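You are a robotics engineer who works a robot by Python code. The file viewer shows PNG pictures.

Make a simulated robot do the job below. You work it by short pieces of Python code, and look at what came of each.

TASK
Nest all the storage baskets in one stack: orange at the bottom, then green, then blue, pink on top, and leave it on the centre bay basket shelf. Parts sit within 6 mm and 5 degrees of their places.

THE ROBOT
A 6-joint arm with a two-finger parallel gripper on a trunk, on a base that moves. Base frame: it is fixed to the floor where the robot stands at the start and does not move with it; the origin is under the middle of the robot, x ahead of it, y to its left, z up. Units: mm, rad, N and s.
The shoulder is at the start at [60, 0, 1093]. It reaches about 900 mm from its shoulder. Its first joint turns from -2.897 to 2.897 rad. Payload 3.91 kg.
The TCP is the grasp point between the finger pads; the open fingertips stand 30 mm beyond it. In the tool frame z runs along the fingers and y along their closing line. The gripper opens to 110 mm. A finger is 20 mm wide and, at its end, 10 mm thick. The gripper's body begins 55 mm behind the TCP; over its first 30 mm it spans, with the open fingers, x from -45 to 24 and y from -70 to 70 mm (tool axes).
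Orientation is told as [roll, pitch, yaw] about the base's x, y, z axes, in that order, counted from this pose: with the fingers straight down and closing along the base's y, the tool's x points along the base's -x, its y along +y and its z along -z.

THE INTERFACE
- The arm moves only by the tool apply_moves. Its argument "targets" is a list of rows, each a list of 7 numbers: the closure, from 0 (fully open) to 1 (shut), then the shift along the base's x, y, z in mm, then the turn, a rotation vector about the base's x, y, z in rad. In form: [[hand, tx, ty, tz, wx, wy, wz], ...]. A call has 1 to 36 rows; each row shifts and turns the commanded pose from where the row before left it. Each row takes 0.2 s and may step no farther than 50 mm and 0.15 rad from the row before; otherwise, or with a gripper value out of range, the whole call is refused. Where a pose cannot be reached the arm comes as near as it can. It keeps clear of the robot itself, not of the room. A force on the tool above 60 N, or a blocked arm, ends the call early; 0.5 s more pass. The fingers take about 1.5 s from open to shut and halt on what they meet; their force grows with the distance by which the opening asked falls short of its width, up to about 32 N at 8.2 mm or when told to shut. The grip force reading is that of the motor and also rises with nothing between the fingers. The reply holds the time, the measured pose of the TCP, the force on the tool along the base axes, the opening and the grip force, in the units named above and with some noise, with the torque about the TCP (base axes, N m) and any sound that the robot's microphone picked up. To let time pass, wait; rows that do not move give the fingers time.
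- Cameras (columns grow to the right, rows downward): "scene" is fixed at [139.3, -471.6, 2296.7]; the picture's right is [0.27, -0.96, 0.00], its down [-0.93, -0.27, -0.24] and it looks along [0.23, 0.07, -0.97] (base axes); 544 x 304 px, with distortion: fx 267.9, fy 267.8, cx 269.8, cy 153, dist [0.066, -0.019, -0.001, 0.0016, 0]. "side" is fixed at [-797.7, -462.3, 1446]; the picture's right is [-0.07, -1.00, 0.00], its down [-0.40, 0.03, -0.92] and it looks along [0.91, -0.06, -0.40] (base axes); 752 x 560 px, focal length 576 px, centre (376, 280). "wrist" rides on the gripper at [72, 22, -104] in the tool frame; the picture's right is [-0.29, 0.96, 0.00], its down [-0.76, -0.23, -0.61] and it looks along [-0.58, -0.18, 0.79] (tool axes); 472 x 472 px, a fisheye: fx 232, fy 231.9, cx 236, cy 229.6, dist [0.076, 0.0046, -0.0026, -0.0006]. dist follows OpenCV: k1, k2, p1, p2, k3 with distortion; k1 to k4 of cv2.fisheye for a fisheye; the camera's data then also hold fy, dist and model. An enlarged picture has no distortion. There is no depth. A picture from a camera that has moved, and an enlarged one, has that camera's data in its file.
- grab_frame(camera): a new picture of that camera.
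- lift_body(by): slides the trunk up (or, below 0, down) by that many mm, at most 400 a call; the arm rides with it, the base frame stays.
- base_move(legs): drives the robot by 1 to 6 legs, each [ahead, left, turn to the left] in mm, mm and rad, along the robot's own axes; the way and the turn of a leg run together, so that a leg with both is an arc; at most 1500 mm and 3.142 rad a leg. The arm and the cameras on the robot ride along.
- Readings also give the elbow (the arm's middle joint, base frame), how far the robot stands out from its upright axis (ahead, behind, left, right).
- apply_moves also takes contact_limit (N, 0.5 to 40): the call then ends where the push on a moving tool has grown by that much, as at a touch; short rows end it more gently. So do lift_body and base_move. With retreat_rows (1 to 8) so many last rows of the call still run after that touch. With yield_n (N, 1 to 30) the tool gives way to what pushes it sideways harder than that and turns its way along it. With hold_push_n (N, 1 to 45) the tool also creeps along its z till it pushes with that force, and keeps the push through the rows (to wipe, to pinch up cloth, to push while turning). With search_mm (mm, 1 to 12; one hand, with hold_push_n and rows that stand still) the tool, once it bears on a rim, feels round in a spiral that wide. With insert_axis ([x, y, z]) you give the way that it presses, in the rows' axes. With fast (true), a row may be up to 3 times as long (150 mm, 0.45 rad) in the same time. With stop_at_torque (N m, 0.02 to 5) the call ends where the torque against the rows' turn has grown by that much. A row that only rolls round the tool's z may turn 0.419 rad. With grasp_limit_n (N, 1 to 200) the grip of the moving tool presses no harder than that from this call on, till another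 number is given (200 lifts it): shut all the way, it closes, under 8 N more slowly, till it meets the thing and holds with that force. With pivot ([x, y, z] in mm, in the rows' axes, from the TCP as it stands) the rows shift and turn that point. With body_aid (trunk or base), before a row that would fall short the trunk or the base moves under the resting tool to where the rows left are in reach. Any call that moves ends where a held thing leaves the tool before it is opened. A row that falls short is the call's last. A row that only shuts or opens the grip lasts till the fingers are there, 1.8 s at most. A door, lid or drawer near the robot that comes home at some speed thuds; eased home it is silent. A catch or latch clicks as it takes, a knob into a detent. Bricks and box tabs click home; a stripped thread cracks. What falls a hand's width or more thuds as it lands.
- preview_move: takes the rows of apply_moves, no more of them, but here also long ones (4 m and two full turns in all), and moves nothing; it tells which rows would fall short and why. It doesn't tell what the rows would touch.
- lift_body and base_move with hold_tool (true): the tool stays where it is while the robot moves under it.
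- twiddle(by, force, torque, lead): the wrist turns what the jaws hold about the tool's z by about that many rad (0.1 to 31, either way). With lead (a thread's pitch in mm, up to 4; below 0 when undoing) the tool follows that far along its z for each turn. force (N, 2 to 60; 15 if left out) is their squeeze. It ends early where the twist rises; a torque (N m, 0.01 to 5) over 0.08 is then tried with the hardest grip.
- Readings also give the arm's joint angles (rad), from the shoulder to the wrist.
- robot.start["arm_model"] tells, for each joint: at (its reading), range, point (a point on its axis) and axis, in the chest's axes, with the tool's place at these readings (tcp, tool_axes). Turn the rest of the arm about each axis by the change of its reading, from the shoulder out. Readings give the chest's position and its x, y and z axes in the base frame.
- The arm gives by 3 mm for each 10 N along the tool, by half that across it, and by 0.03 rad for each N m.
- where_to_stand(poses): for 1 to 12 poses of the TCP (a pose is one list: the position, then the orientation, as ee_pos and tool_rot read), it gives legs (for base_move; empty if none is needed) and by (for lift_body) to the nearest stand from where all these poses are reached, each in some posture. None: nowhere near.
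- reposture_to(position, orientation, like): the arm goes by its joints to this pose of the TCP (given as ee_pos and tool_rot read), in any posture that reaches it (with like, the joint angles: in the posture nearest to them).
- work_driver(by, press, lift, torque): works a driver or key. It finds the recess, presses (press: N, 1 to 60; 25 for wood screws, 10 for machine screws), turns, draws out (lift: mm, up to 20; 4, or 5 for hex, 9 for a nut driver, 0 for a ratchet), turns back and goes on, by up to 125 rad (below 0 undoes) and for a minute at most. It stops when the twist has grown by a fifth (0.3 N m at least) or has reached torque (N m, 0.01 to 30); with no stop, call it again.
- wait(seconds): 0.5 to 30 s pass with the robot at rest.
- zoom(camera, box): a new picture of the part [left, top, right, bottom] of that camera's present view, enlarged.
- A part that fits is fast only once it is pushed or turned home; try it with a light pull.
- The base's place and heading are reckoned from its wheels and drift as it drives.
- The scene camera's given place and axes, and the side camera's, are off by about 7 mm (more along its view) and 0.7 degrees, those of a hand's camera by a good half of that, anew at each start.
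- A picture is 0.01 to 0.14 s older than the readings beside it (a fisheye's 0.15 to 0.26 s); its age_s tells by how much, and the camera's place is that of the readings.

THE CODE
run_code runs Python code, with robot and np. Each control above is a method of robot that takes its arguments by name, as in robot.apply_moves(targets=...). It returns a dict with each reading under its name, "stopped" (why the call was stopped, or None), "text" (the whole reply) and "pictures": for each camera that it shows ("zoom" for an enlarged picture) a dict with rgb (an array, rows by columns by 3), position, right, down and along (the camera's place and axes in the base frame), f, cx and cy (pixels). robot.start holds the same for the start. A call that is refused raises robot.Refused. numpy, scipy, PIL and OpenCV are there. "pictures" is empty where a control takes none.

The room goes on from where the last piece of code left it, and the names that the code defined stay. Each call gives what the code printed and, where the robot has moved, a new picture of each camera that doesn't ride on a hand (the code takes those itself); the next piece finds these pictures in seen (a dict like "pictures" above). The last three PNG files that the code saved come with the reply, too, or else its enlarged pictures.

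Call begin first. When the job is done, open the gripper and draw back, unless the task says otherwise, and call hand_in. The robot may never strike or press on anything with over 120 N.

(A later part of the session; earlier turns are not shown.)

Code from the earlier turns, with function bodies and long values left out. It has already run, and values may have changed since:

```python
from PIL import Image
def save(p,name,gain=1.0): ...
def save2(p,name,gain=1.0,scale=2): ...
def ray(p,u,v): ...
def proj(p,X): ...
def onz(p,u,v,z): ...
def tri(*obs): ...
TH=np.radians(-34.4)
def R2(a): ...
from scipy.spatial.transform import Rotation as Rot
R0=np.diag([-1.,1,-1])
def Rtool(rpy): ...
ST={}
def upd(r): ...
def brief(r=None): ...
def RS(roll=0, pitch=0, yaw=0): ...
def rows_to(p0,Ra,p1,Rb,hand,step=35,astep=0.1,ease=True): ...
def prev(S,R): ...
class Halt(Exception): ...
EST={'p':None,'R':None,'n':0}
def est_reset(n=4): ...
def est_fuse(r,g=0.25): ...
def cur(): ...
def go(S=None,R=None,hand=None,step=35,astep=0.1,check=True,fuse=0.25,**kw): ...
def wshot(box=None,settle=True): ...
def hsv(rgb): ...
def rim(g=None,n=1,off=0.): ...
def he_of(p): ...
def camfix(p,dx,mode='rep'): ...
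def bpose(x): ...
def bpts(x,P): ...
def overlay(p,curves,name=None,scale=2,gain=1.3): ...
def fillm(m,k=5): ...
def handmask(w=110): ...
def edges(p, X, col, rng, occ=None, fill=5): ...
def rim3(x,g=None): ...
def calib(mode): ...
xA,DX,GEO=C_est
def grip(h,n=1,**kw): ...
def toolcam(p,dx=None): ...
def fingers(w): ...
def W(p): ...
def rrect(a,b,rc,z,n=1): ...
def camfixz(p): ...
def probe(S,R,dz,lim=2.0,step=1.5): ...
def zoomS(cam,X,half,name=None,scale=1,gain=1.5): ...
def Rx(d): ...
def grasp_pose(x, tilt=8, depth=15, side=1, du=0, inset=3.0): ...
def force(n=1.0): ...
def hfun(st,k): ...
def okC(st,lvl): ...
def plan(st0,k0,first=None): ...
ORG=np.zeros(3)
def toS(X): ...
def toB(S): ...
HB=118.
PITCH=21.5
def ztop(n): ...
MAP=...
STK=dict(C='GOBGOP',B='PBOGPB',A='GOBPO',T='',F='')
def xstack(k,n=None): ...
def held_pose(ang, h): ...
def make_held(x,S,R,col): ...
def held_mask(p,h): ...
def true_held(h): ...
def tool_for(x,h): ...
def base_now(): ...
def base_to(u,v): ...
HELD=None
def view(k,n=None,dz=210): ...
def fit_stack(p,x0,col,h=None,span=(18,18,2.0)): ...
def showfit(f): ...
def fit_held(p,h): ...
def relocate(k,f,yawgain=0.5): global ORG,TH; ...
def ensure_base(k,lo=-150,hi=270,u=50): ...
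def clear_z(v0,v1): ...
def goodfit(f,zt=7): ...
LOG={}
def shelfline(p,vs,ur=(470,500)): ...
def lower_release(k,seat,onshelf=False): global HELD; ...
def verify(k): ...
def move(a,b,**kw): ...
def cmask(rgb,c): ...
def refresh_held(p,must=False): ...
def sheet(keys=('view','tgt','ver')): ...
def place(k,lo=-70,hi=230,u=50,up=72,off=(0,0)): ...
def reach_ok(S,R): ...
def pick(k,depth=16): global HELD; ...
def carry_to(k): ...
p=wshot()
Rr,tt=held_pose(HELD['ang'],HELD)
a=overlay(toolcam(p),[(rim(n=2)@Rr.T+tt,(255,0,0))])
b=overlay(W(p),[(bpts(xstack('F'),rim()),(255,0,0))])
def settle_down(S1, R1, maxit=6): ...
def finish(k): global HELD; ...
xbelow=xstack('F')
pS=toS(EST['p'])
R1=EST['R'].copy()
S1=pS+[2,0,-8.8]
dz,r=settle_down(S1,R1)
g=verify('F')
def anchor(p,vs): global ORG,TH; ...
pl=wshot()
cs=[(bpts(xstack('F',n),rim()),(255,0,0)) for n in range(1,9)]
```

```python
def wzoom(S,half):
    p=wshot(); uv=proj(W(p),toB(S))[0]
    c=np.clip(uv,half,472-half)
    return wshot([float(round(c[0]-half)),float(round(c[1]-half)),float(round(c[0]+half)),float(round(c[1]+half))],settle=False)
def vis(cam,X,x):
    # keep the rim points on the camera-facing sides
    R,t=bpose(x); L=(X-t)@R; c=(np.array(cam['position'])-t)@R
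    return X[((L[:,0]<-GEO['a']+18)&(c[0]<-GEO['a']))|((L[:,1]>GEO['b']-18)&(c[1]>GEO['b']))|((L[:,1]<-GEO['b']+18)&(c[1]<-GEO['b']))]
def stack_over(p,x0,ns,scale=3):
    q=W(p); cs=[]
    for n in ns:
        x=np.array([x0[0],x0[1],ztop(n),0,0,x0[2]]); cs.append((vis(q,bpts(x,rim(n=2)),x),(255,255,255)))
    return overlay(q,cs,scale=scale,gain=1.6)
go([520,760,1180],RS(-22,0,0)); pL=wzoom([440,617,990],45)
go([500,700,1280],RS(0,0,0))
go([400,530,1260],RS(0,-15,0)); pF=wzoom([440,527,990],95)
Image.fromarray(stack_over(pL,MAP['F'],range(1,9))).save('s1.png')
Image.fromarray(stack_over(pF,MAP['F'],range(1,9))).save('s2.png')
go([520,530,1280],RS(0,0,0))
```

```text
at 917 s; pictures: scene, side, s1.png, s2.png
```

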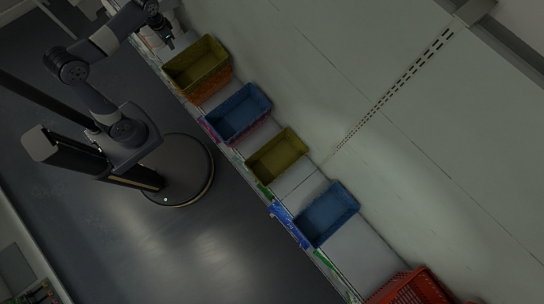

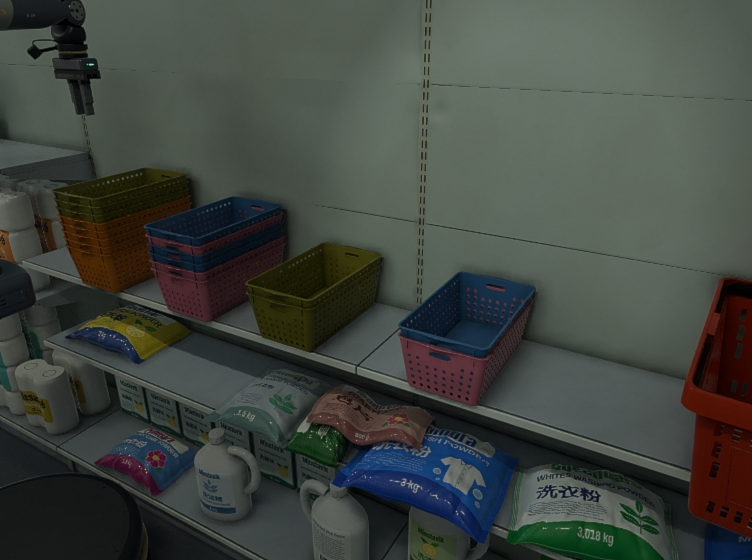

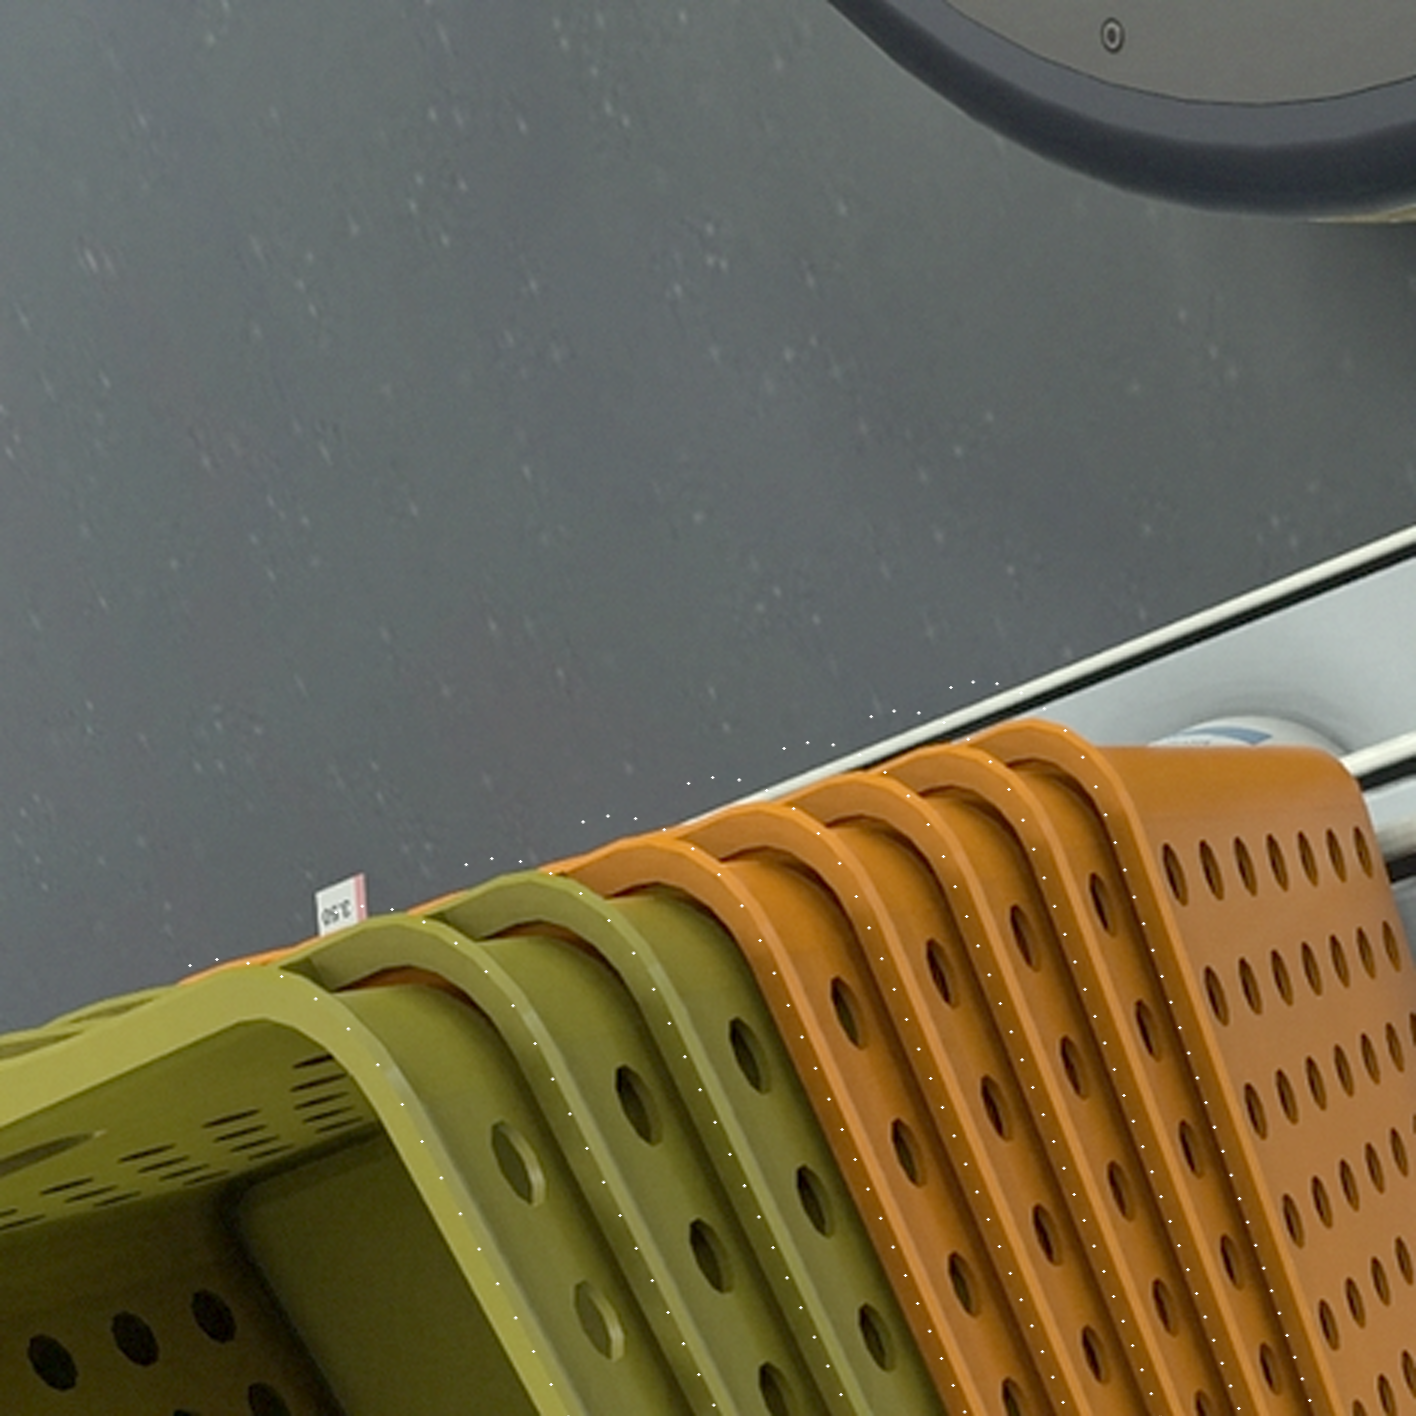

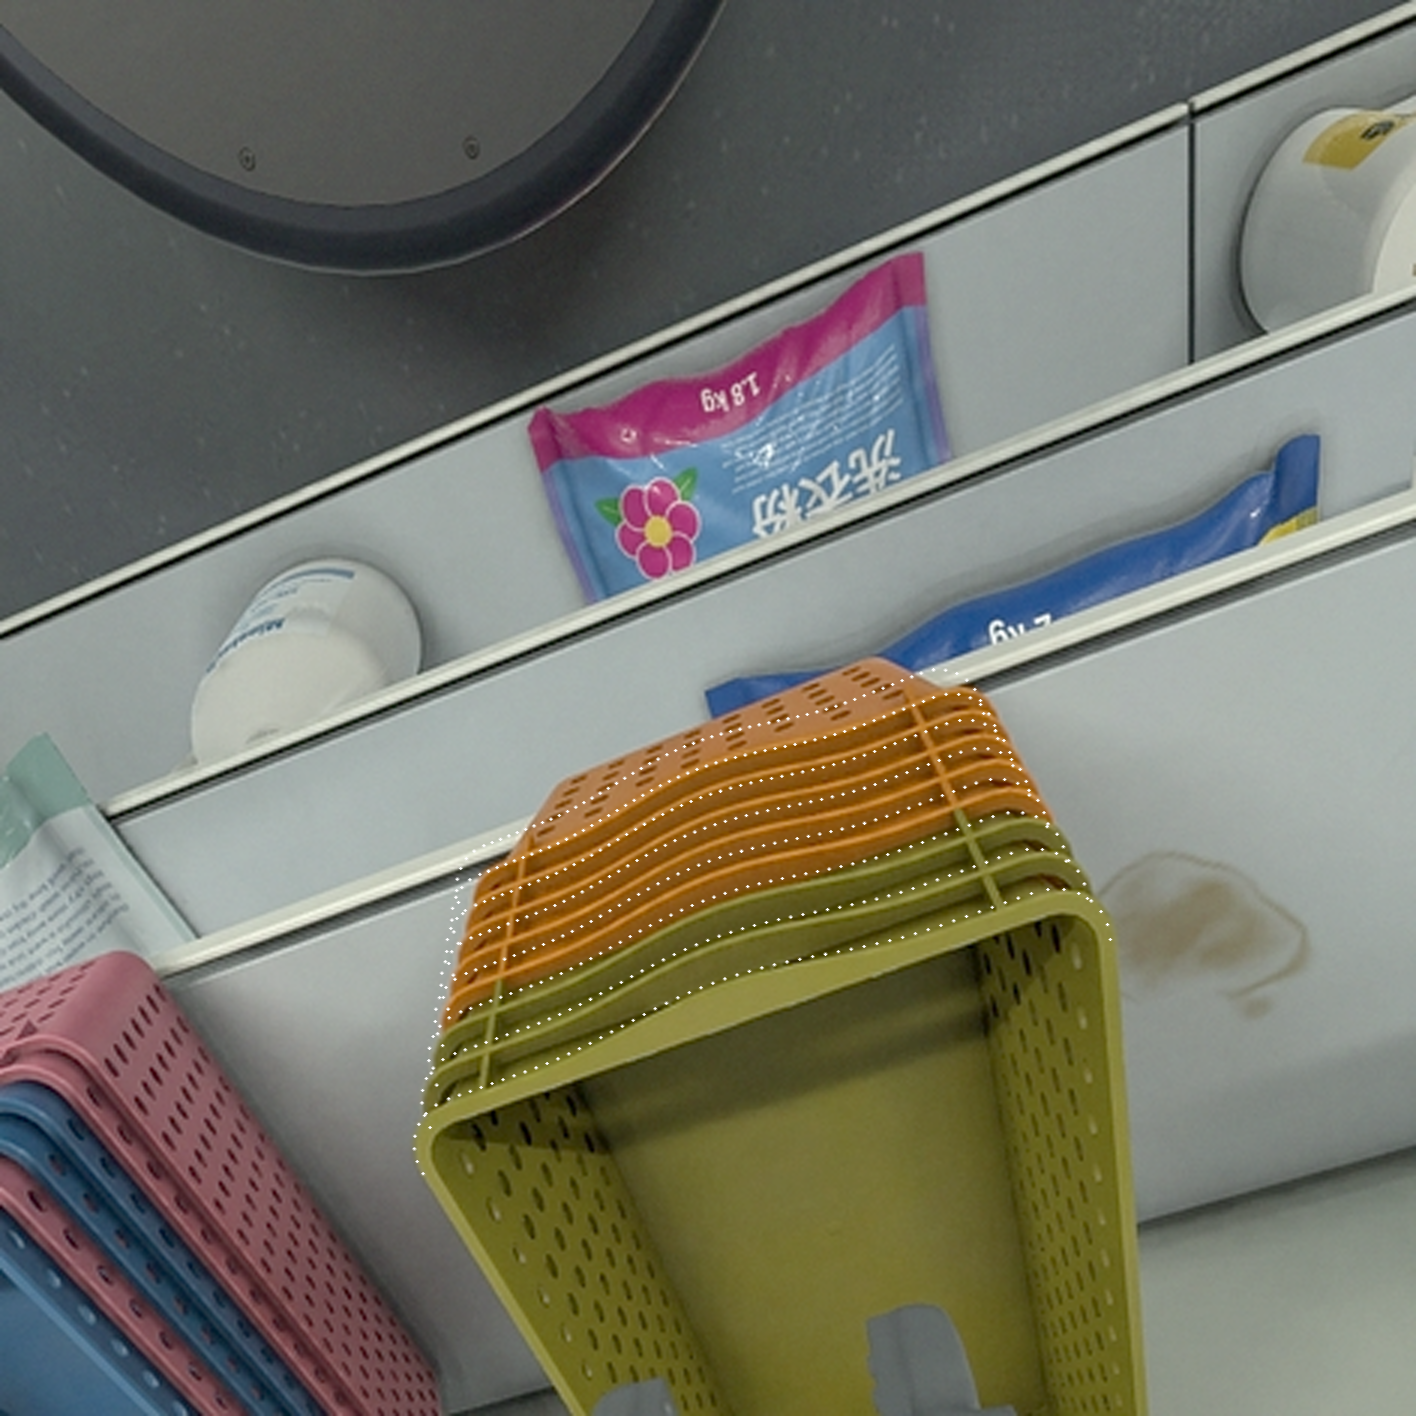

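```python
BIAS=np.array([1.3,1.3])
def lower_release(k,seat,shift=(0,0,0)):
    top=HB-PITCH+18
    go(*tool_for(seat+[0,0,top,0,0,0],HELD),step=22,astep=0.04)
    p=wshot(); a=refresh_held(p); LOG['hover']=p
    r=go(*tool_for(seat+[0,0,40,0,0,0],HELD),step=5,contact_limit=3)
    if r['stopped']: raise Halt('touch while entering '+r['text'])
    p=wshot(); a2=refresh_held(p)
    S1,R1=tool_for(seat,HELD)
    dz,r=settle_down(S1,R1)
    print('  sag',a[0],a2[0],'seated at dz',round(dz,1),'touch',bool(r['stopped']),'F',ST['force'])
    if np.any(np.array(shift)!=0):
        S2,R2_=tool_for(seat+[shift[0],shift[1],0,0,0,shift[2]],HELD); S2[2]=toS(EST['p'])[2]
        r=go(S2,R2_,step=0.8,astep=0.003,contact_limit=7); print('  eased by',shift,'F',force(0.5)[0],bool(r['stopped']))
    finish(k)
def place(k,lo=-70,hi=230,u=50,up=72,shift=(0,0,0)):
    z=carry_to(k); ensure_base(k,lo,hi,u)
    p=wshot(); refresh_held(p)
    x=xstack(k); zv=max(x[2]+HB+up,clear_z(x[1]-80,x[1]-80)+HB+48 if k!='F' else 0)
    if z>zv+10: go(*tool_for(np.array([x[0]-8,x[1]-80,z,0,0,x[5]]),HELD),step=28,astep=0.04)
    go(*tool_for(np.array([x[0]-8,x[1]-80,zv,0,0,x[5]]),HELD),step=28,astep=0.04)
    p=wshot(); refresh_held(p); LOG['tgt']=p
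    f=fit_stack(p,x,STK[k][-1],HELD); print(' place',k,HELD['col'],showfit(f)); goodfit(f)
    x=relocate(k,f)
    lower_release(k,x+[BIAS[0],BIAS[1],PITCH,0,0,0],shift)
    g=verify(k); print('  offset to the one below',(g['x']-x)[[0,1,5]])
    if k=='F': anchor(LOG['ver'],range(700,900,20))
    return g
move('A','F',shift=(4.5,2,-0.8))
```

```text
pick A G 2 x=[ 603.28 -101.67  936.     -0.01] rms=0.57 | zfree=[ 603.23 -101.69  935.5    -0.01] rms=0.64 {'L': 42, 'R': 34, 'F': 22, 'K': 7}
  drift [-1.72 -3.81 -0.  ]
  w 4.8 Fz -1.5 held (array([2.17, 0.78]), 49, 0.7)
 place F G x=[ 594.15  532.58 1065.      0.84] rms=0.48 | zfree=[ 594.26  532.77 1063.76    0.83] rms=0.42 {'L': 42, 'R': 0, 'F': 10, 'K': 15}
  drift [ 3.18  5.78 -0.02]
  sag [ 9.38 -0.18] [9.96 0.47] seated at dz -2.3 touch True F [-0.6, 0.2, -1.5]
  eased by (4.5, 2, -0.8) F [-2.75 -1.47  2.  ] False
  verify F OOOOOGGGG x=[ 596.04  528.44 1086.5     0.22] rms=0.45 | zfree=[ 596.13  528.4  1087.28    0.19] rms=0.43 {'L': 42, 'R': 32, 'F': 26, 'K': 8}
  offset to the one below [ 5.07  1.64 -0.63]
  anchored: F [596.09 528.35   0.18]
{'C': '', 'B': 'PB', 'A': 'G', 'T': 'PPBBPB', 'F': 'OOOOOGGGG'} base [ 44.2  451.26   0.  ]
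at 965 s; pictures: scene, side, s1.png
```

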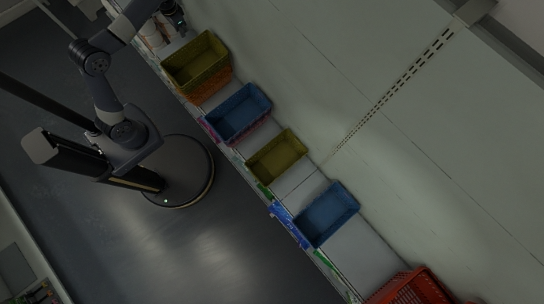

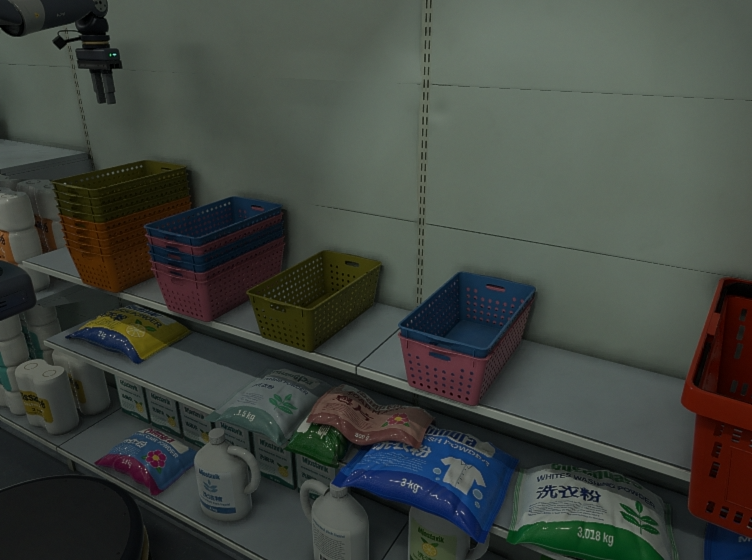

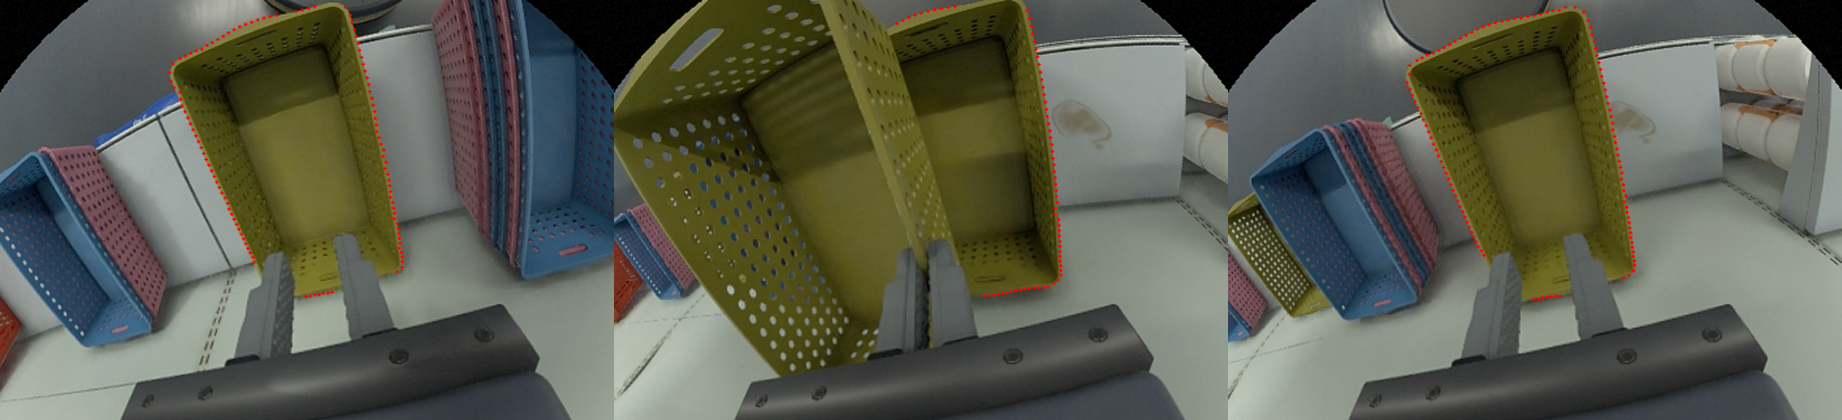

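```python
def autoshift():
    du=596.5-MAP['F'][0]; dy=0.0-MAP['F'][2]
    return (round(float(np.clip(du,-3,3)),1) if abs(du)>1.2 else 0, 0, round(float(np.clip(dy,-.6,.6)),2) if abs(dy)>0.35 else 0)
move('A','F',shift=autoshift())
move('B','F',shift=autoshift())
zoomS('side',[570,520,980],75,'s3.png',2);
```

```text
pick A G 1 x=[ 602.97 -104.76  914.5    -0.15] rms=0.44 | zfree=[ 603.17 -104.74  915.71   -0.21] rms=0.48 {'L': 41, 'R': 35, 'F': 23, 'K': 8}
  drift [-2.02 -6.9  -0.13]
  w 4.9 Fz -0.9 held (array([1.92, 0.22]), 49, 0.24)
 place F G x=[ 598.59  535.17 1086.5     0.14] rms=0.49 | zfree=[ 598.65  535.46 1084.38    0.12] rms=0.26 {'L': 42, 'R': 0, 'F': 10, 'K': 15}
  drift [ 2.5   6.81 -0.04]
  sag [ 8.46 -0.07] [9.71 0.47] seated at dz 0.0 touch True F [-0.3, 0.1, -1.6]
  verify F OOOOOGGGGG x=[ 597.8   528.49 1108.     -0.15] rms=0.6 | zfree=[ 598.08  528.43 1109.25   -0.16] rms=0.57 {'L': 42, 'R': 32, 'F': 25, 'K': 9}
  offset to the one below [ 1.7   0.14 -0.31]
  anchored: F [596.   529.08   0.14]
{'C': '', 'B': 'PB', 'A': '', 'T': 'PPBBPB', 'F': 'OOOOOGGGGG'} base [ 41.49 449.33   0.01]
 pick B B 2 x=[ 598.59 -482.49  936.     -0.15] rms=0.62 | zfree=[ 598.32 -482.58  934.64   -0.13] rms=0.45 {'L': 39, 'R': 34, 'F': 25, 'K': 8}
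  drift [-0.93 -7.33  0.04]
  w 4.6 Fz -0.7 held (array([ 0.79, -0.2 ]), 49, 0.36)
 place F B x=[ 593.93  534.78 1108.      0.5 ] rms=0.31 | zfree=[ 594.06  534.94 1106.92    0.5 ] rms=0.25 {'L': 42, 'R': 0, 'F': 8, 'K': 14}
  drift [-2.07  5.7   0.37]
  sag [ 6.32 -0.53] [ 2.67 -1.58] seated at dz -0.2 touch True F [-0.4, 0.3, -0.2]
  verify F OOOOOGGGGGB x=[ 597.03  530.75 1129.5    -0.12] rms=0.78 | zfree=[ 597.04  530.73 1129.63   -0.14] rms=0.8 {'L': 42, 'R': 32, 'F': 25, 'K': 8}
  offset to the one below [ 1.03  1.67 -0.44]
  anchored: F [593.37 530.69  -0.15]
{'C': '', 'B': 'P', 'A': '', 'T': 'PPBBPB', 'F': 'OOOOOGGGGGB'} base [ 50.2  450.38  -0.01]
at 1059 s; pictures: scene, side, s1.png, s3.png
```

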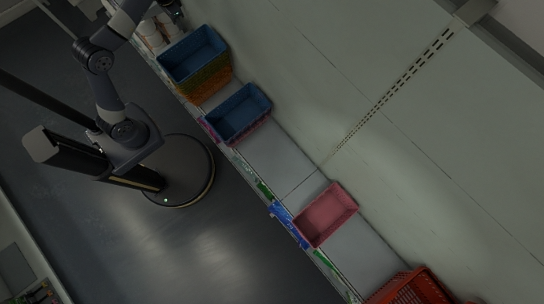

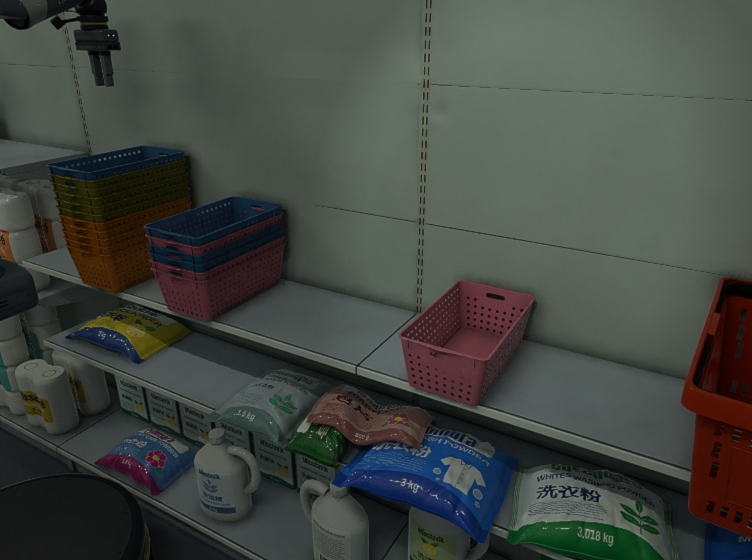

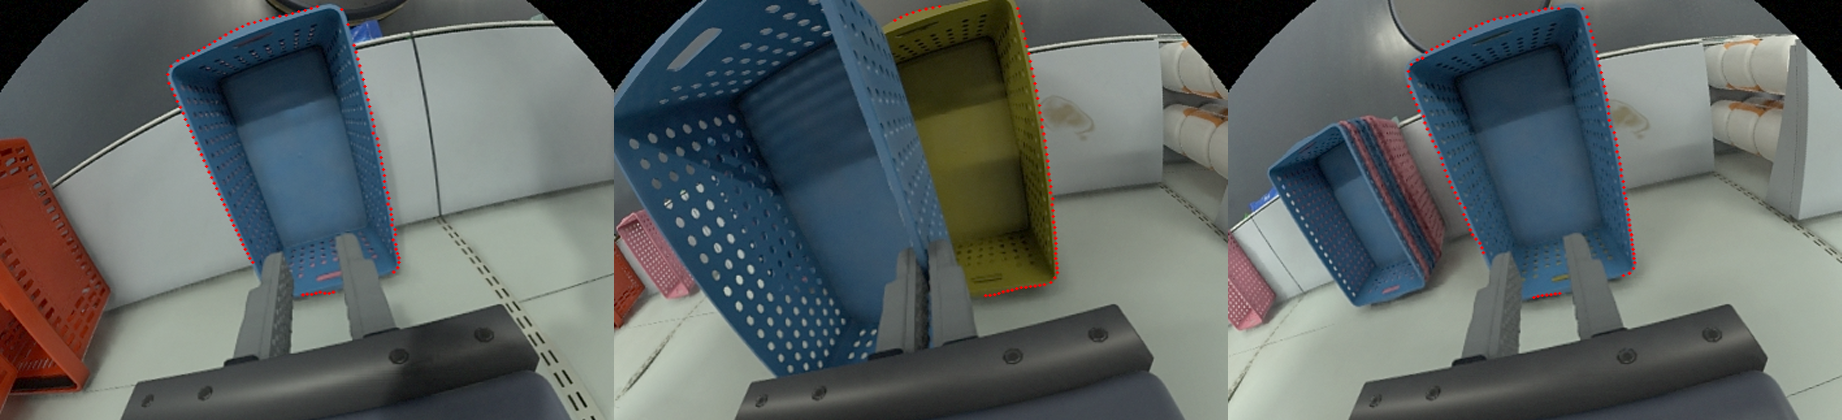

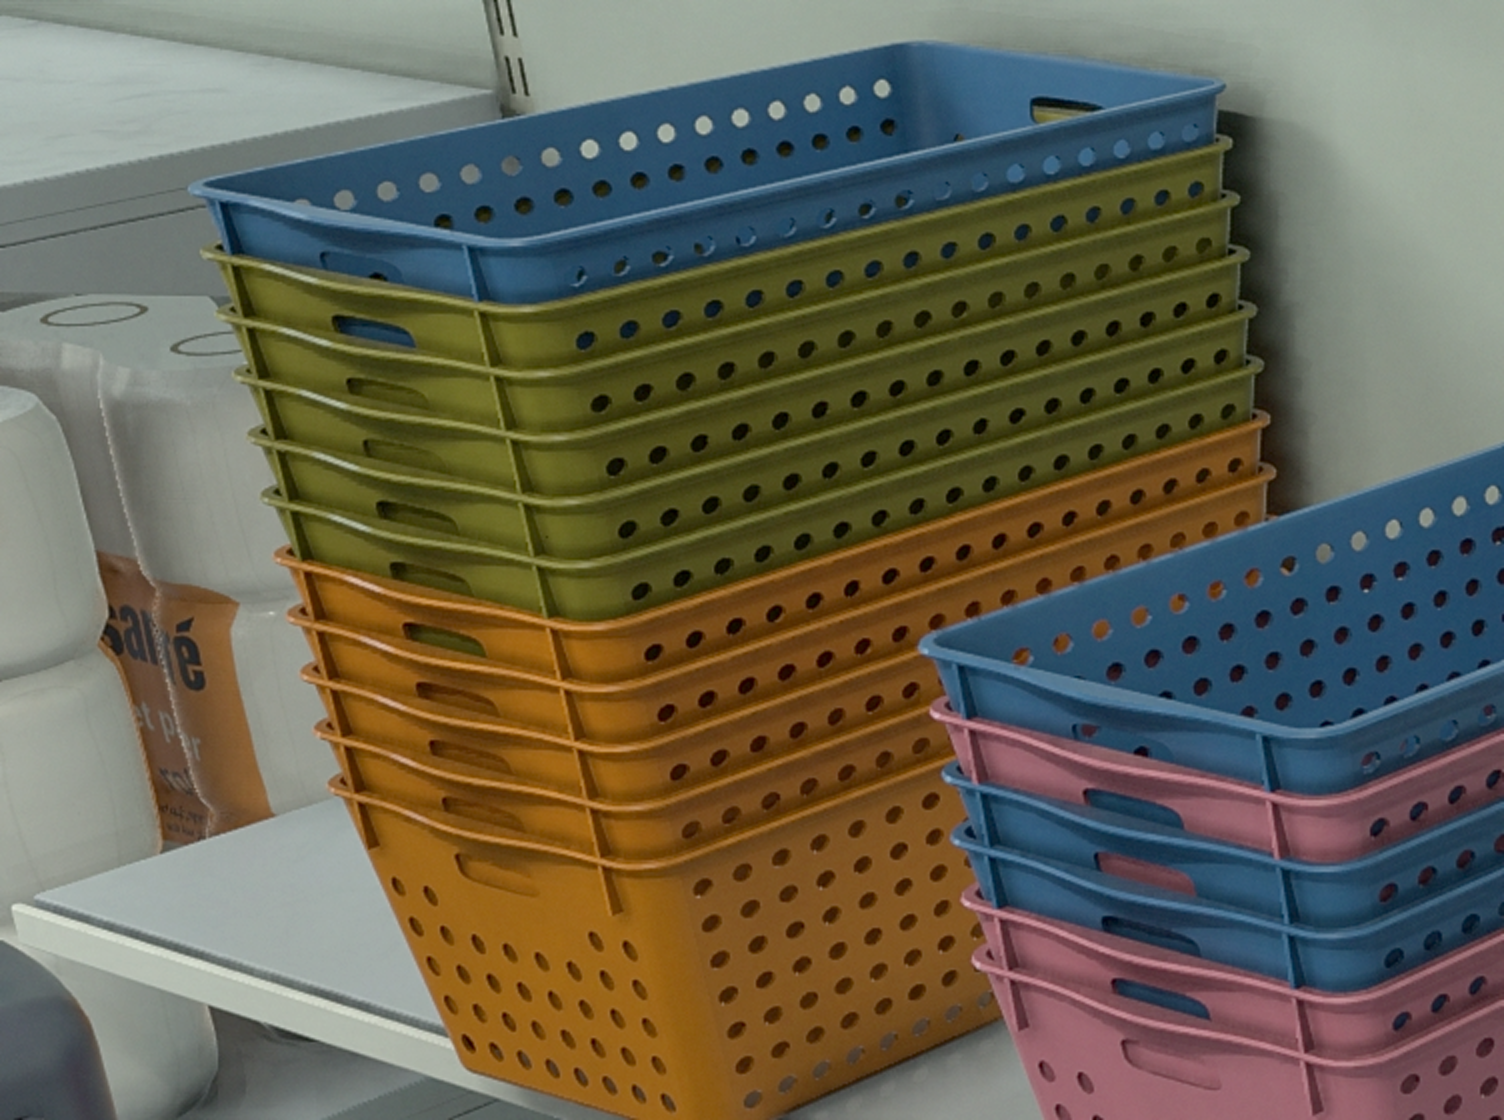

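```python
def refresh_held(p,must=False):
    a,n,e=fit_held(p,HELD)
    bad=a is None or e>1.3 or n<20 or a[0]<HELD['ang'][0]-0.8 or abs(a[1]-HELD['ang0'][1])>1.6
    if bad:
        HELD['miss']=HELD.get('miss',0)+1; LOG['miss']=p
        print('  held fit missed',a,n,e,'last',HELD['ang'])
        if HELD['miss']>=3 or abs(ST['width']-5)>2 or must: raise Halt(f'held fit bad {a} {n} {e}')
        HELD['ang']=HELD['ang']+[0.8,0]
        return np.round(HELD['ang']-HELD['ang0'],2),0,99
    HELD['miss']=0
    HELD['ang']=a; return np.round(a-HELD['ang0'],2),n,round(e,2)
def verify(k):
    x=xstack(k)
    for dz in (215,190,165,145,125):
        S=[x[0]-2,x[1]+5,x[2]+dz]
        if reach_ok(S,RS(0,0,x[5])) and reach_ok([S[0]+8,S[1],S[2]+8],RS(0,0,x[5])): break
    go(S,RS(0,0,x[5]),step=45); p=wshot(); LOG['ver']=p
    f=fit_stack(p,x,STK[k][-1]); print('  verify',k,STK[k],dz,showfit(f)); goodfit(f); relocate(k,f); return f
move('T','F',shift=autoshift(),lo=-30)
move('T','B')
```

```text
pick T B 6 x=[ 592.32  188.56 1022.      0.05] rms=0.96 | zfree=[ 592.22  188.54 1021.54    0.08] rms=0.96 {'L': 41, 'R': 36, 'F': 23, 'K': 8}
  drift [ -6.88 -13.16   0.17]
  w 4.9 Fz -0.5 held (array([ 1.22, -0.21]), 51, 0.3)
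 place F B x=[ 599.36  540.79 1129.5    -0.  ] rms=0.37 | zfree=[ 599.37  541.09 1127.79   -0.04] rms=0.16 {'L': 42, 'R': 0, 'F': 12, 'K': 15}
  drift [ 5.99 10.1   0.15]
  sag [ 6.6  -0.48] [ 7.98 -0.03] seated at dz 0.2 touch True F [0.3, -0.7, -0.4]
  eased by (3.0, 0, 0) F [-3.61  0.   -0.9 ] False
  verify F OOOOOGGGGGBB 215 x=[ 598.58  530.85 1151.     -0.47] rms=0.82 | zfree=[ 598.7   530.73 1151.69   -0.51] rms=0.77 {'L': 42, 'R': 32, 'F': 26, 'K': 8}
  offset to the one below [ 5.22  0.16 -0.4 ]
  anchored: F [596.44 530.92  -0.44]
{'C': '', 'B': 'P', 'A': '', 'T': 'PPBBP', 'F': 'OOOOOGGGGGBB'} base [ 43.42 483.35  -0.01]
 pick T P 5 x=[ 590.18  190.62 1000.5     0.04] rms=0.41 | zfree=[ 590.2   190.66 1000.51    0.01] rms=0.4 {'L': 42, 'R': 36, 'F': 20, 'K': 8}
  drift [ -9.02 -11.1    0.07]
  w 4.9 Fz -1.5 held (array([1.66, 0.42]), 21, 0.13)
 place B P x=[ 594.8  -473.72  914.5    -0.09] rms=0.51 | zfree=[ 596.32 -473.39  912.     -0.1 ] rms=0.21 {'L': 41, 'R': 0, 'F': 4, 'K': 13}
  drift [-4.71  1.43  0.08]
  held fit missed [7.33 1.83] 36 0.6064796583810124 last [5.56 0.3 ]
  sag [6.   0.66] [6.8  0.66] seated at dz -0.7 touch True F [0.5, 0.4, -0.3]
  verify B PP 215 x=[ 601.37 -472.9   936.      0.09] rms=0.45 | zfree=[ 601.48 -472.85  936.38    0.15] rms=0.51 {'L': 42, 'R': 32, 'F': 23, 'K': 9}
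  offset to the one below [1.86 2.25 0.22]
{'C': '', 'B': 'PP', 'A': '', 'T': 'PPBB', 'F': 'OOOOOGGGGGBB'} base [  48.95 -250.74   -0.01]
at 1147 s; pictures: scene, side, s1.png
```

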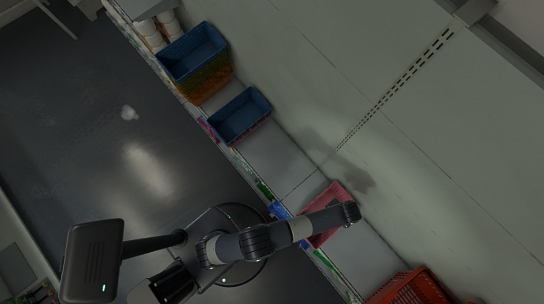

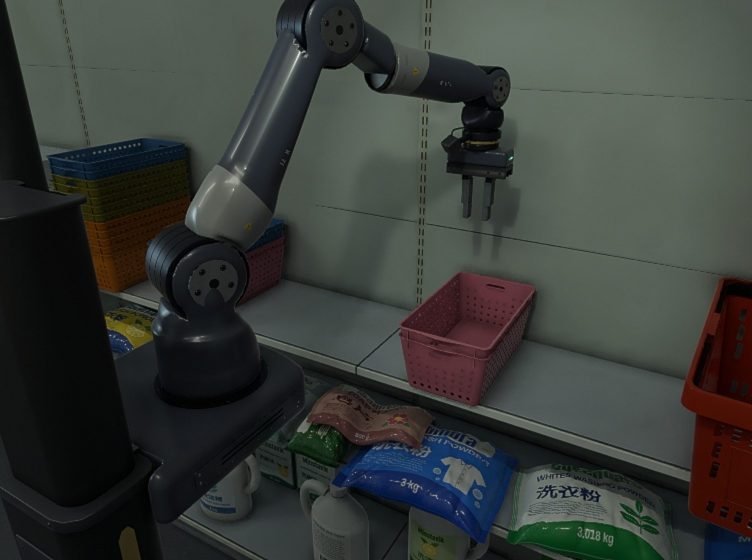

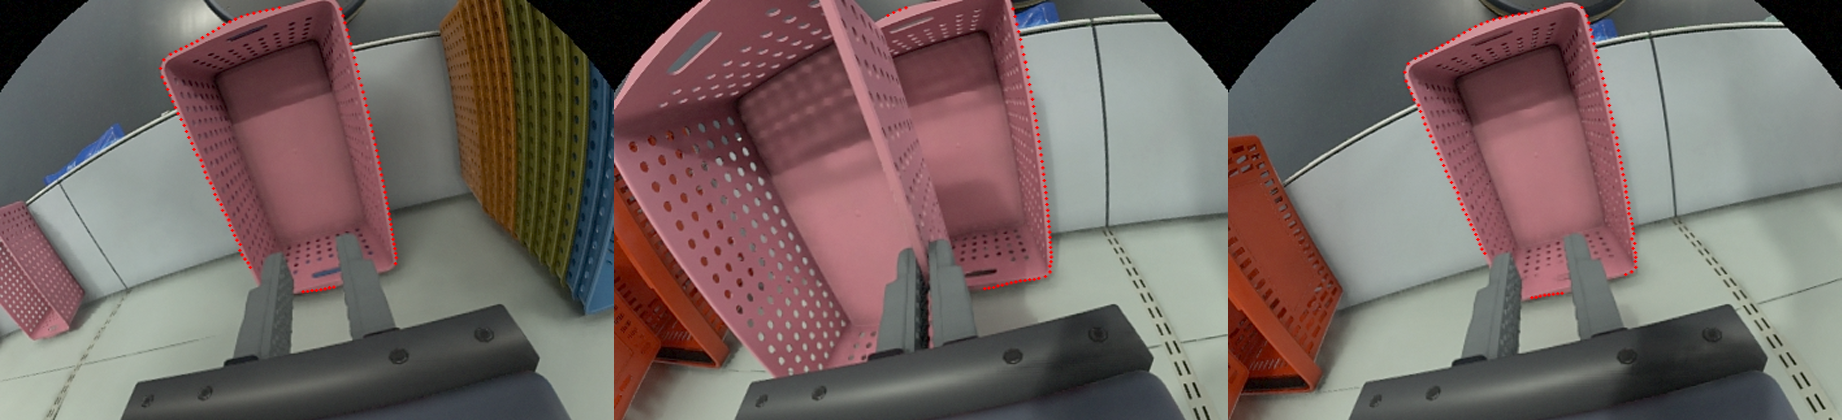

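```python
ensure_base('T',lo=70,hi=100)
move('T','F',shift=autoshift(),lo=-30)
move('T','F',shift=autoshift(),lo=-30,up=60)
zoomS('side',[570,520,1020],85,'s3.png',2);
```

```text
pick T B 4 x=[600.4  202.81 979.    -0.05] rms=0.96 | zfree=[599.83 202.63 976.79  -0.14] rms=0.85 {'L': 42, 'R': 32, 'F': 25, 'K': 9}
  drift [ 1.2   1.09 -0.05]
  w 4.8 Fz -0.7 held (array([ 1.72, -0.08]), 50, 0.44)
 place F B x=[ 601.34  541.87 1151.     -0.3 ] rms=0.42 | zfree=[ 601.29  542.17 1149.38   -0.3 ] rms=0.31 {'L': 42, 'R': 0, 'F': 12, 'K': 16}
  drift [ 4.9  10.95  0.14]
  sag [ 8.59 -0.66] [10.8  -0.57] seated at dz 0.7 touch True F [0.2, 0.5, -0.8]
  eased by (0, 0, 0.44) F [-0.58  1.42  1.3 ] False
  verify F OOOOOGGGGGBBB 190 x=[ 596.46  530.31 1172.5    -0.41] rms=0.81 | zfree=[ 596.3   530.39 1171.85   -0.42] rms=0.78 {'L': 42, 'R': 33, 'F': 20, 'K': 8}
  offset to the one below [ 0.02 -0.61 -0.04]
  anchored: F [597.23 530.77  -0.18]
{'C': '', 'B': 'PP', 'A': '', 'T': 'PPB', 'F': 'OOOOOGGGGGBBB'} base [ 45.5  489.23   0.  ]
 pick T B 3 x=[594.59 190.67 957.5    0.07] rms=0.78 | zfree=[594.15 190.51 955.81   0.08] rms=0.69 {'L': 42, 'R': 36, 'F': 23, 'K': 7}
  drift [ -4.61 -11.04   0.1 ]
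  w 4.4 Fz -2.0 held (array([1.2 , 0.12]), 49, 0.49)
 place F B x=[ 602.94  540.45 1172.5    -0.25] rms=0.32 | zfree=[ 602.95  540.62 1171.44   -0.26] rms=0.24 {'L': 42, 'R': 0, 'F': 11, 'K': 15}
  drift [ 5.71  9.69 -0.07]
  sag [ 7.08 -0.57] [ 9.22 -0.51] seated at dz -0.7 touch True F [0.1, 0.4, -1.0]
  verify F OOOOOGGGGGBBBB 165 x=[ 598.23  529.8  1194.     -0.11] rms=0.69 | zfree=[ 598.28  529.82 1194.21   -0.11] rms=0.69 {'L': 42, 'R': 31, 'F': 17, 'K': 8}
  offset to the one below [ 1.   -0.97  0.11]
anchor skipped 8.040909090909167
{'C': '', 'B': 'PP', 'A': '', 'T': 'PP', 'F': 'OOOOOGGGGGBBBB'} base [ 46.39 491.02   0.  ]
at 1234 s; pictures: scene, side, s1.png, s3.png
```

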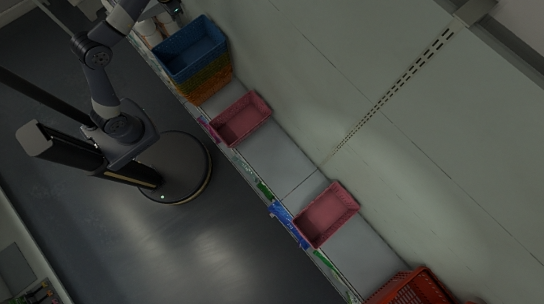

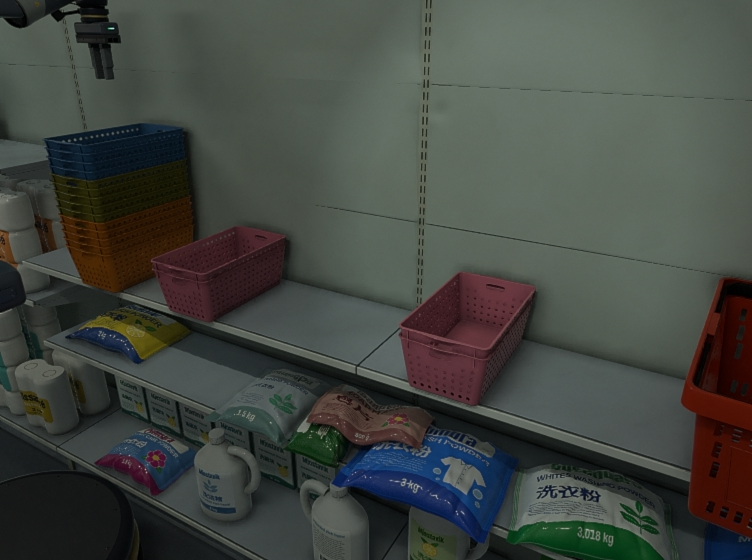

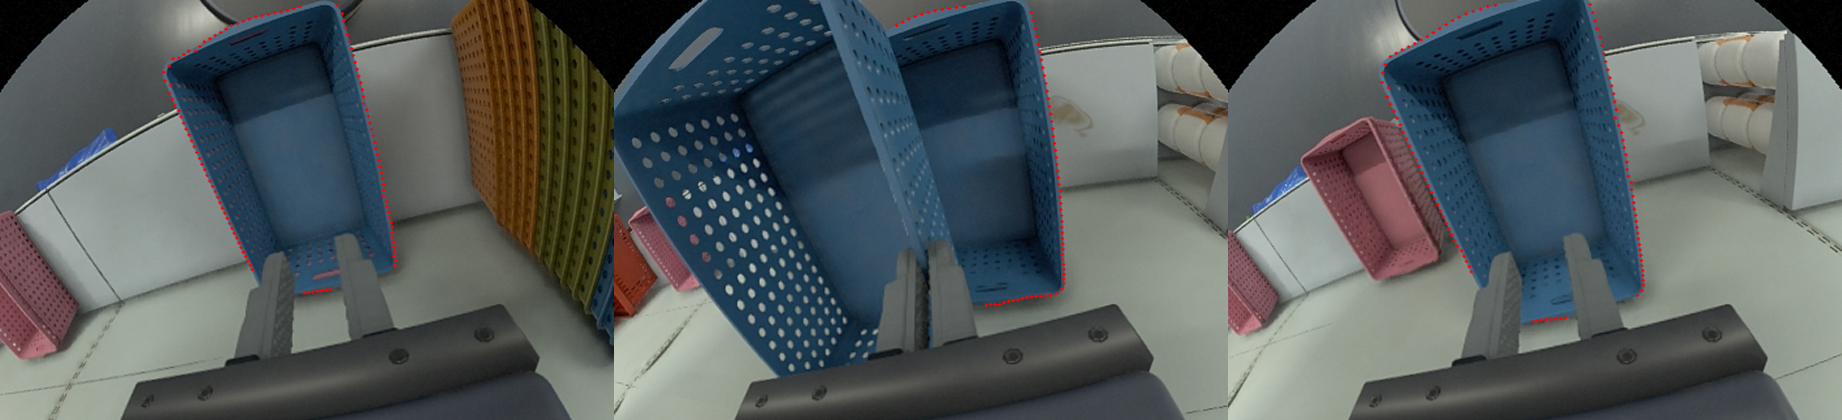

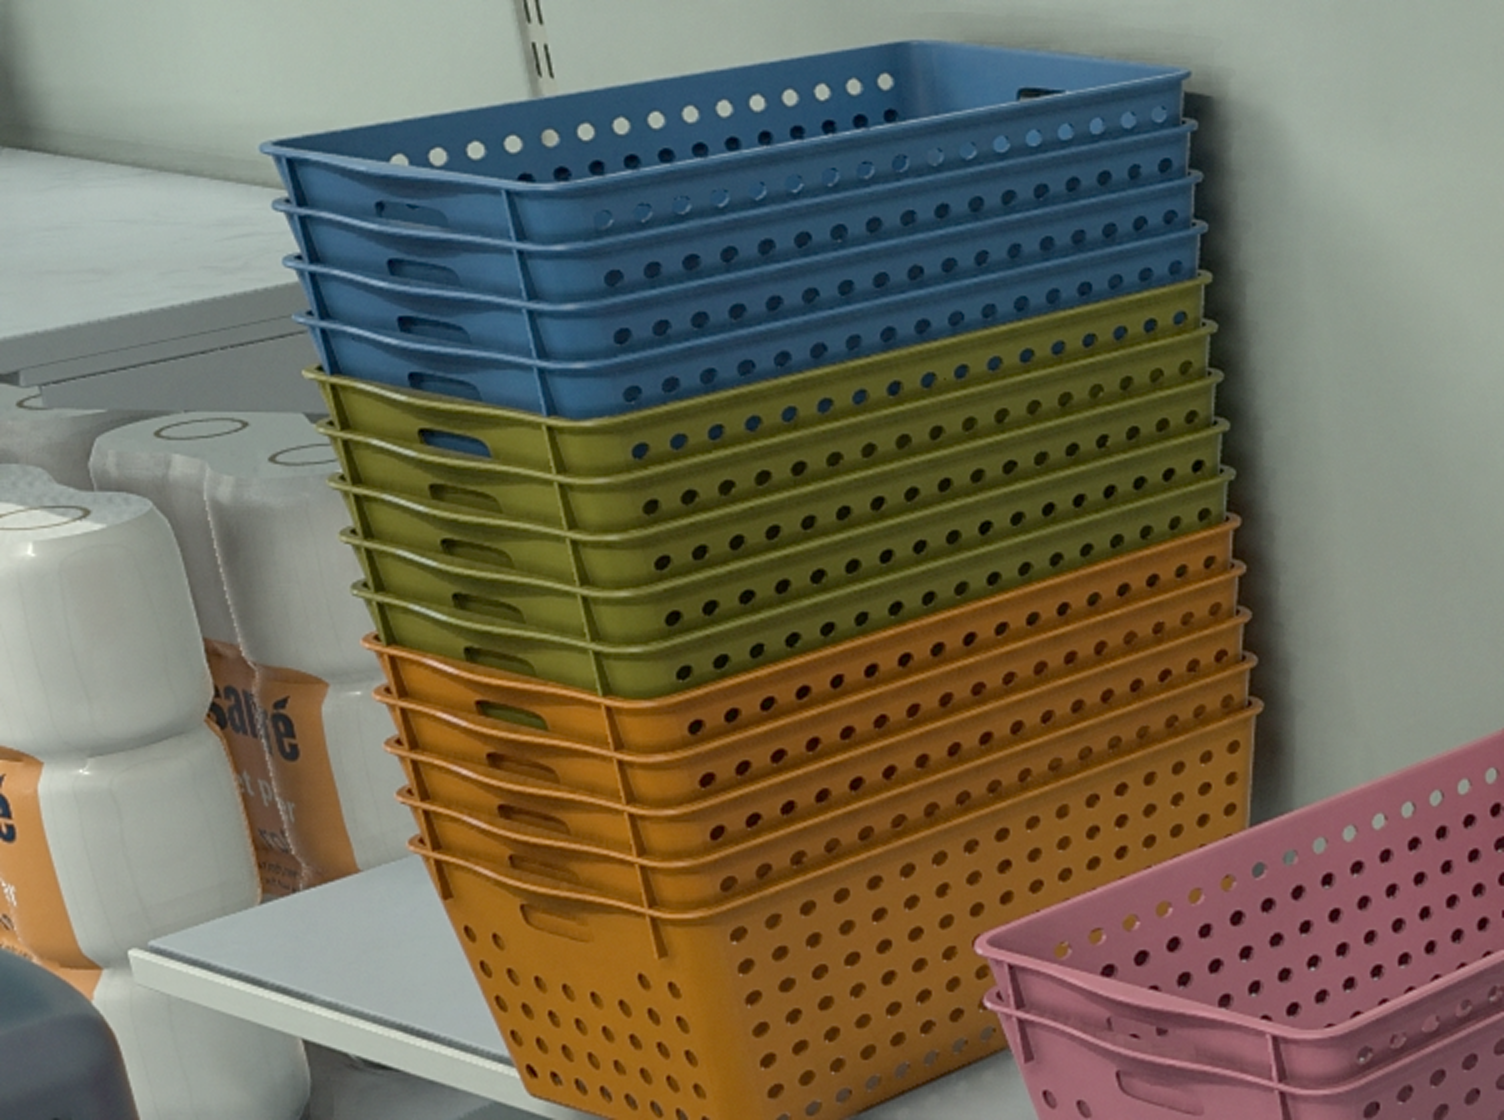

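```python
def Ry(d): return Rot.from_euler('y',d,degrees=True).as_matrix()
bu,bv,_=base_now(); print(bu,bv,toS(EST['p']))
def zmax(u,v,R):
    lo,hi=1250,1600
    for _ in range(7):
        m=(lo+hi)/2
        if reach_ok([u,v,m],R): lo=m
        else: hi=m
    return round(lo)
for ub in (50,75):
  for pitch in (0,-8,-12):
    out=[]
    for (u,v,roll) in ((550,0,-8),(550,0,-14),(589,40,-15),(597,120,-15),(597,120,-20)):
        out.append(zmax(u-(ub-bu),bv+v,R2(TH)@Rx(roll)@Ry(pitch)@R0))
    print(ub,pitch,out)
print('need hover',ztop(17)+118+18+14,'carry',ztop(17)+118+45+14)
```

```text
46.386093517512485 491.02518642491987 [ 595.35  536.24 1359.2 ]
50 0 [1406, 1406, 1384, 1357, 1351]
50 -8 [1455, 1458, 1433, 1409, 1403]
50 -12 [1480, 1480, 1461, 1433, 1430]
75 0 [1414, 1414, 1392, 1368, 1362]
75 -8 [1461, 1463, 1444, 1420, 1414]
75 -12 [1485, 1488, 1469, 1444, 1441]
need hover 1408.5 carry 1435.5
at 1234 s; pictures: scene, side
```

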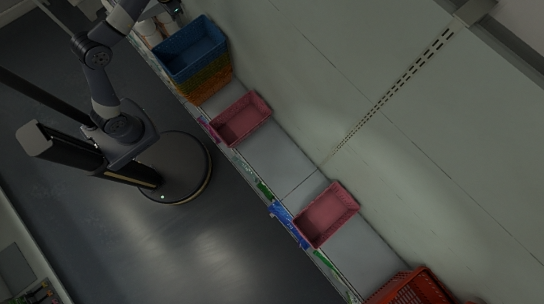

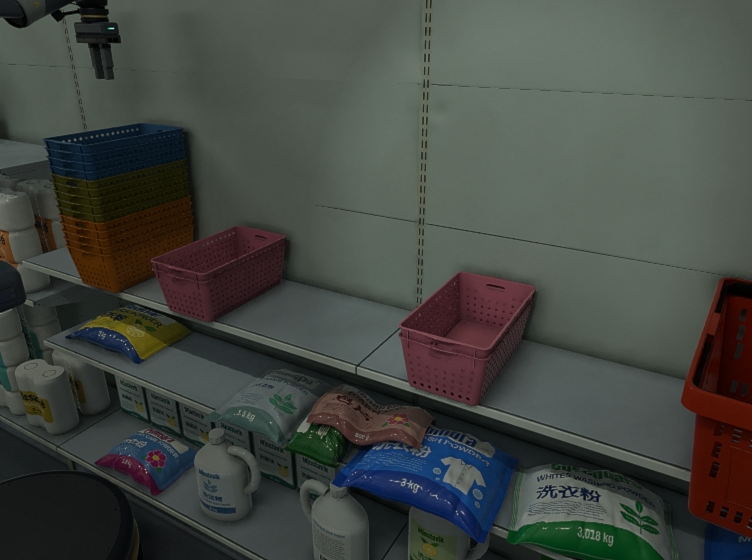

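```python
GP=[-12.]
def grasp_pose(x,tilt=8,depth=15,side=1,du=0,inset=3.0):
    Rb=Rot.from_euler('z',x[5],degrees=True).as_matrix()
    Rl=Rx(-side*tilt)@Ry(GP[0]); zt=Rl@np.array([0,0,-1.])
    if GP[0]!=0: depth=15.5
    pt=np.array([du,side*(GEO['b']-inset),1.0])
    return np.array(x[:3])+Rb@(pt+zt*(depth-30)), R2(TH)@Rb@Rl@R0
def verify(k):
    x=xstack(k); done=False
    for dz,pt in ((215,0),(190,0),(165,0),(150,0),(170,-8),(170,-12),(150,-12)):
        S=[x[0]-2,x[1]+5,x[2]+dz]; R=RS(0,pt,x[5])
        if reach_ok(S,R) and reach_ok([S[0]+6,S[1],S[2]+6],R): done=True; break
    if not done: raise Halt('no view')
    go(S,R,step=40); p=wshot(); LOG['ver']=p
    f=fit_stack(p,x,STK[k][-1]); print('  verify',k,STK[k],dz,pt,showfit(f)); goodfit(f); relocate(k,f); return f
def anchorF():
    anchor(LOG['ver'],range(760,905,15))
move('T','F',lo=10,up=55,u=58)
anchorF()
zoomS('side',[570,520,1040],90,'s3.png',1);
```

```text
pick T P 2 x=[593.53 191.68 936.     0.29] rms=0.36 | zfree=[593.46 191.69 935.75   0.31] rms=0.34 {'L': 42, 'R': 35, 'F': 23, 'K': 7}
  drift [ -5.67 -10.04   0.26]
  w 4.4 Fz -1.4 held (array([0.12, 0.08]), 31, 0.08)
 place F P x=[ 600.31  539.52 1194.     -0.51] rms=0.31 | zfree=[ 580.9   535.45 1213.78   -0.5 ] rms=0.31 {'L': 37, 'R': 0, 'F': 0, 'K': 13}
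  drift [ 2.08  9.73 -0.41]
  sag [0.95 0.19] [1.22 0.21] seated at dz 0.8 touch True F [-0.7, 0.2, -0.9]
  verify F OOOOOGGGGGBBBBP 165 0 x=[ 600.26  529.71 1215.5    -0.  ] rms=0.37 | zfree=[ 600.3   529.67 1215.69   -0.  ] rms=0.34 {'L': 42, 'R': 13, 'F': 16, 'K': 8}
  offset to the one below [ 2.04 -0.09  0.31]
  anchored: F [595.03 529.1   -0.31]
{'C': '', 'B': 'PP', 'A': '', 'T': 'P', 'F': 'OOOOOGGGGGBBBBP'} base [ 51.76 533.42  -0.01]
  anchored: F [596.21 529.51  -0.1 ]
at 1276 s; pictures: scene, side, s1.png, s3.png
```

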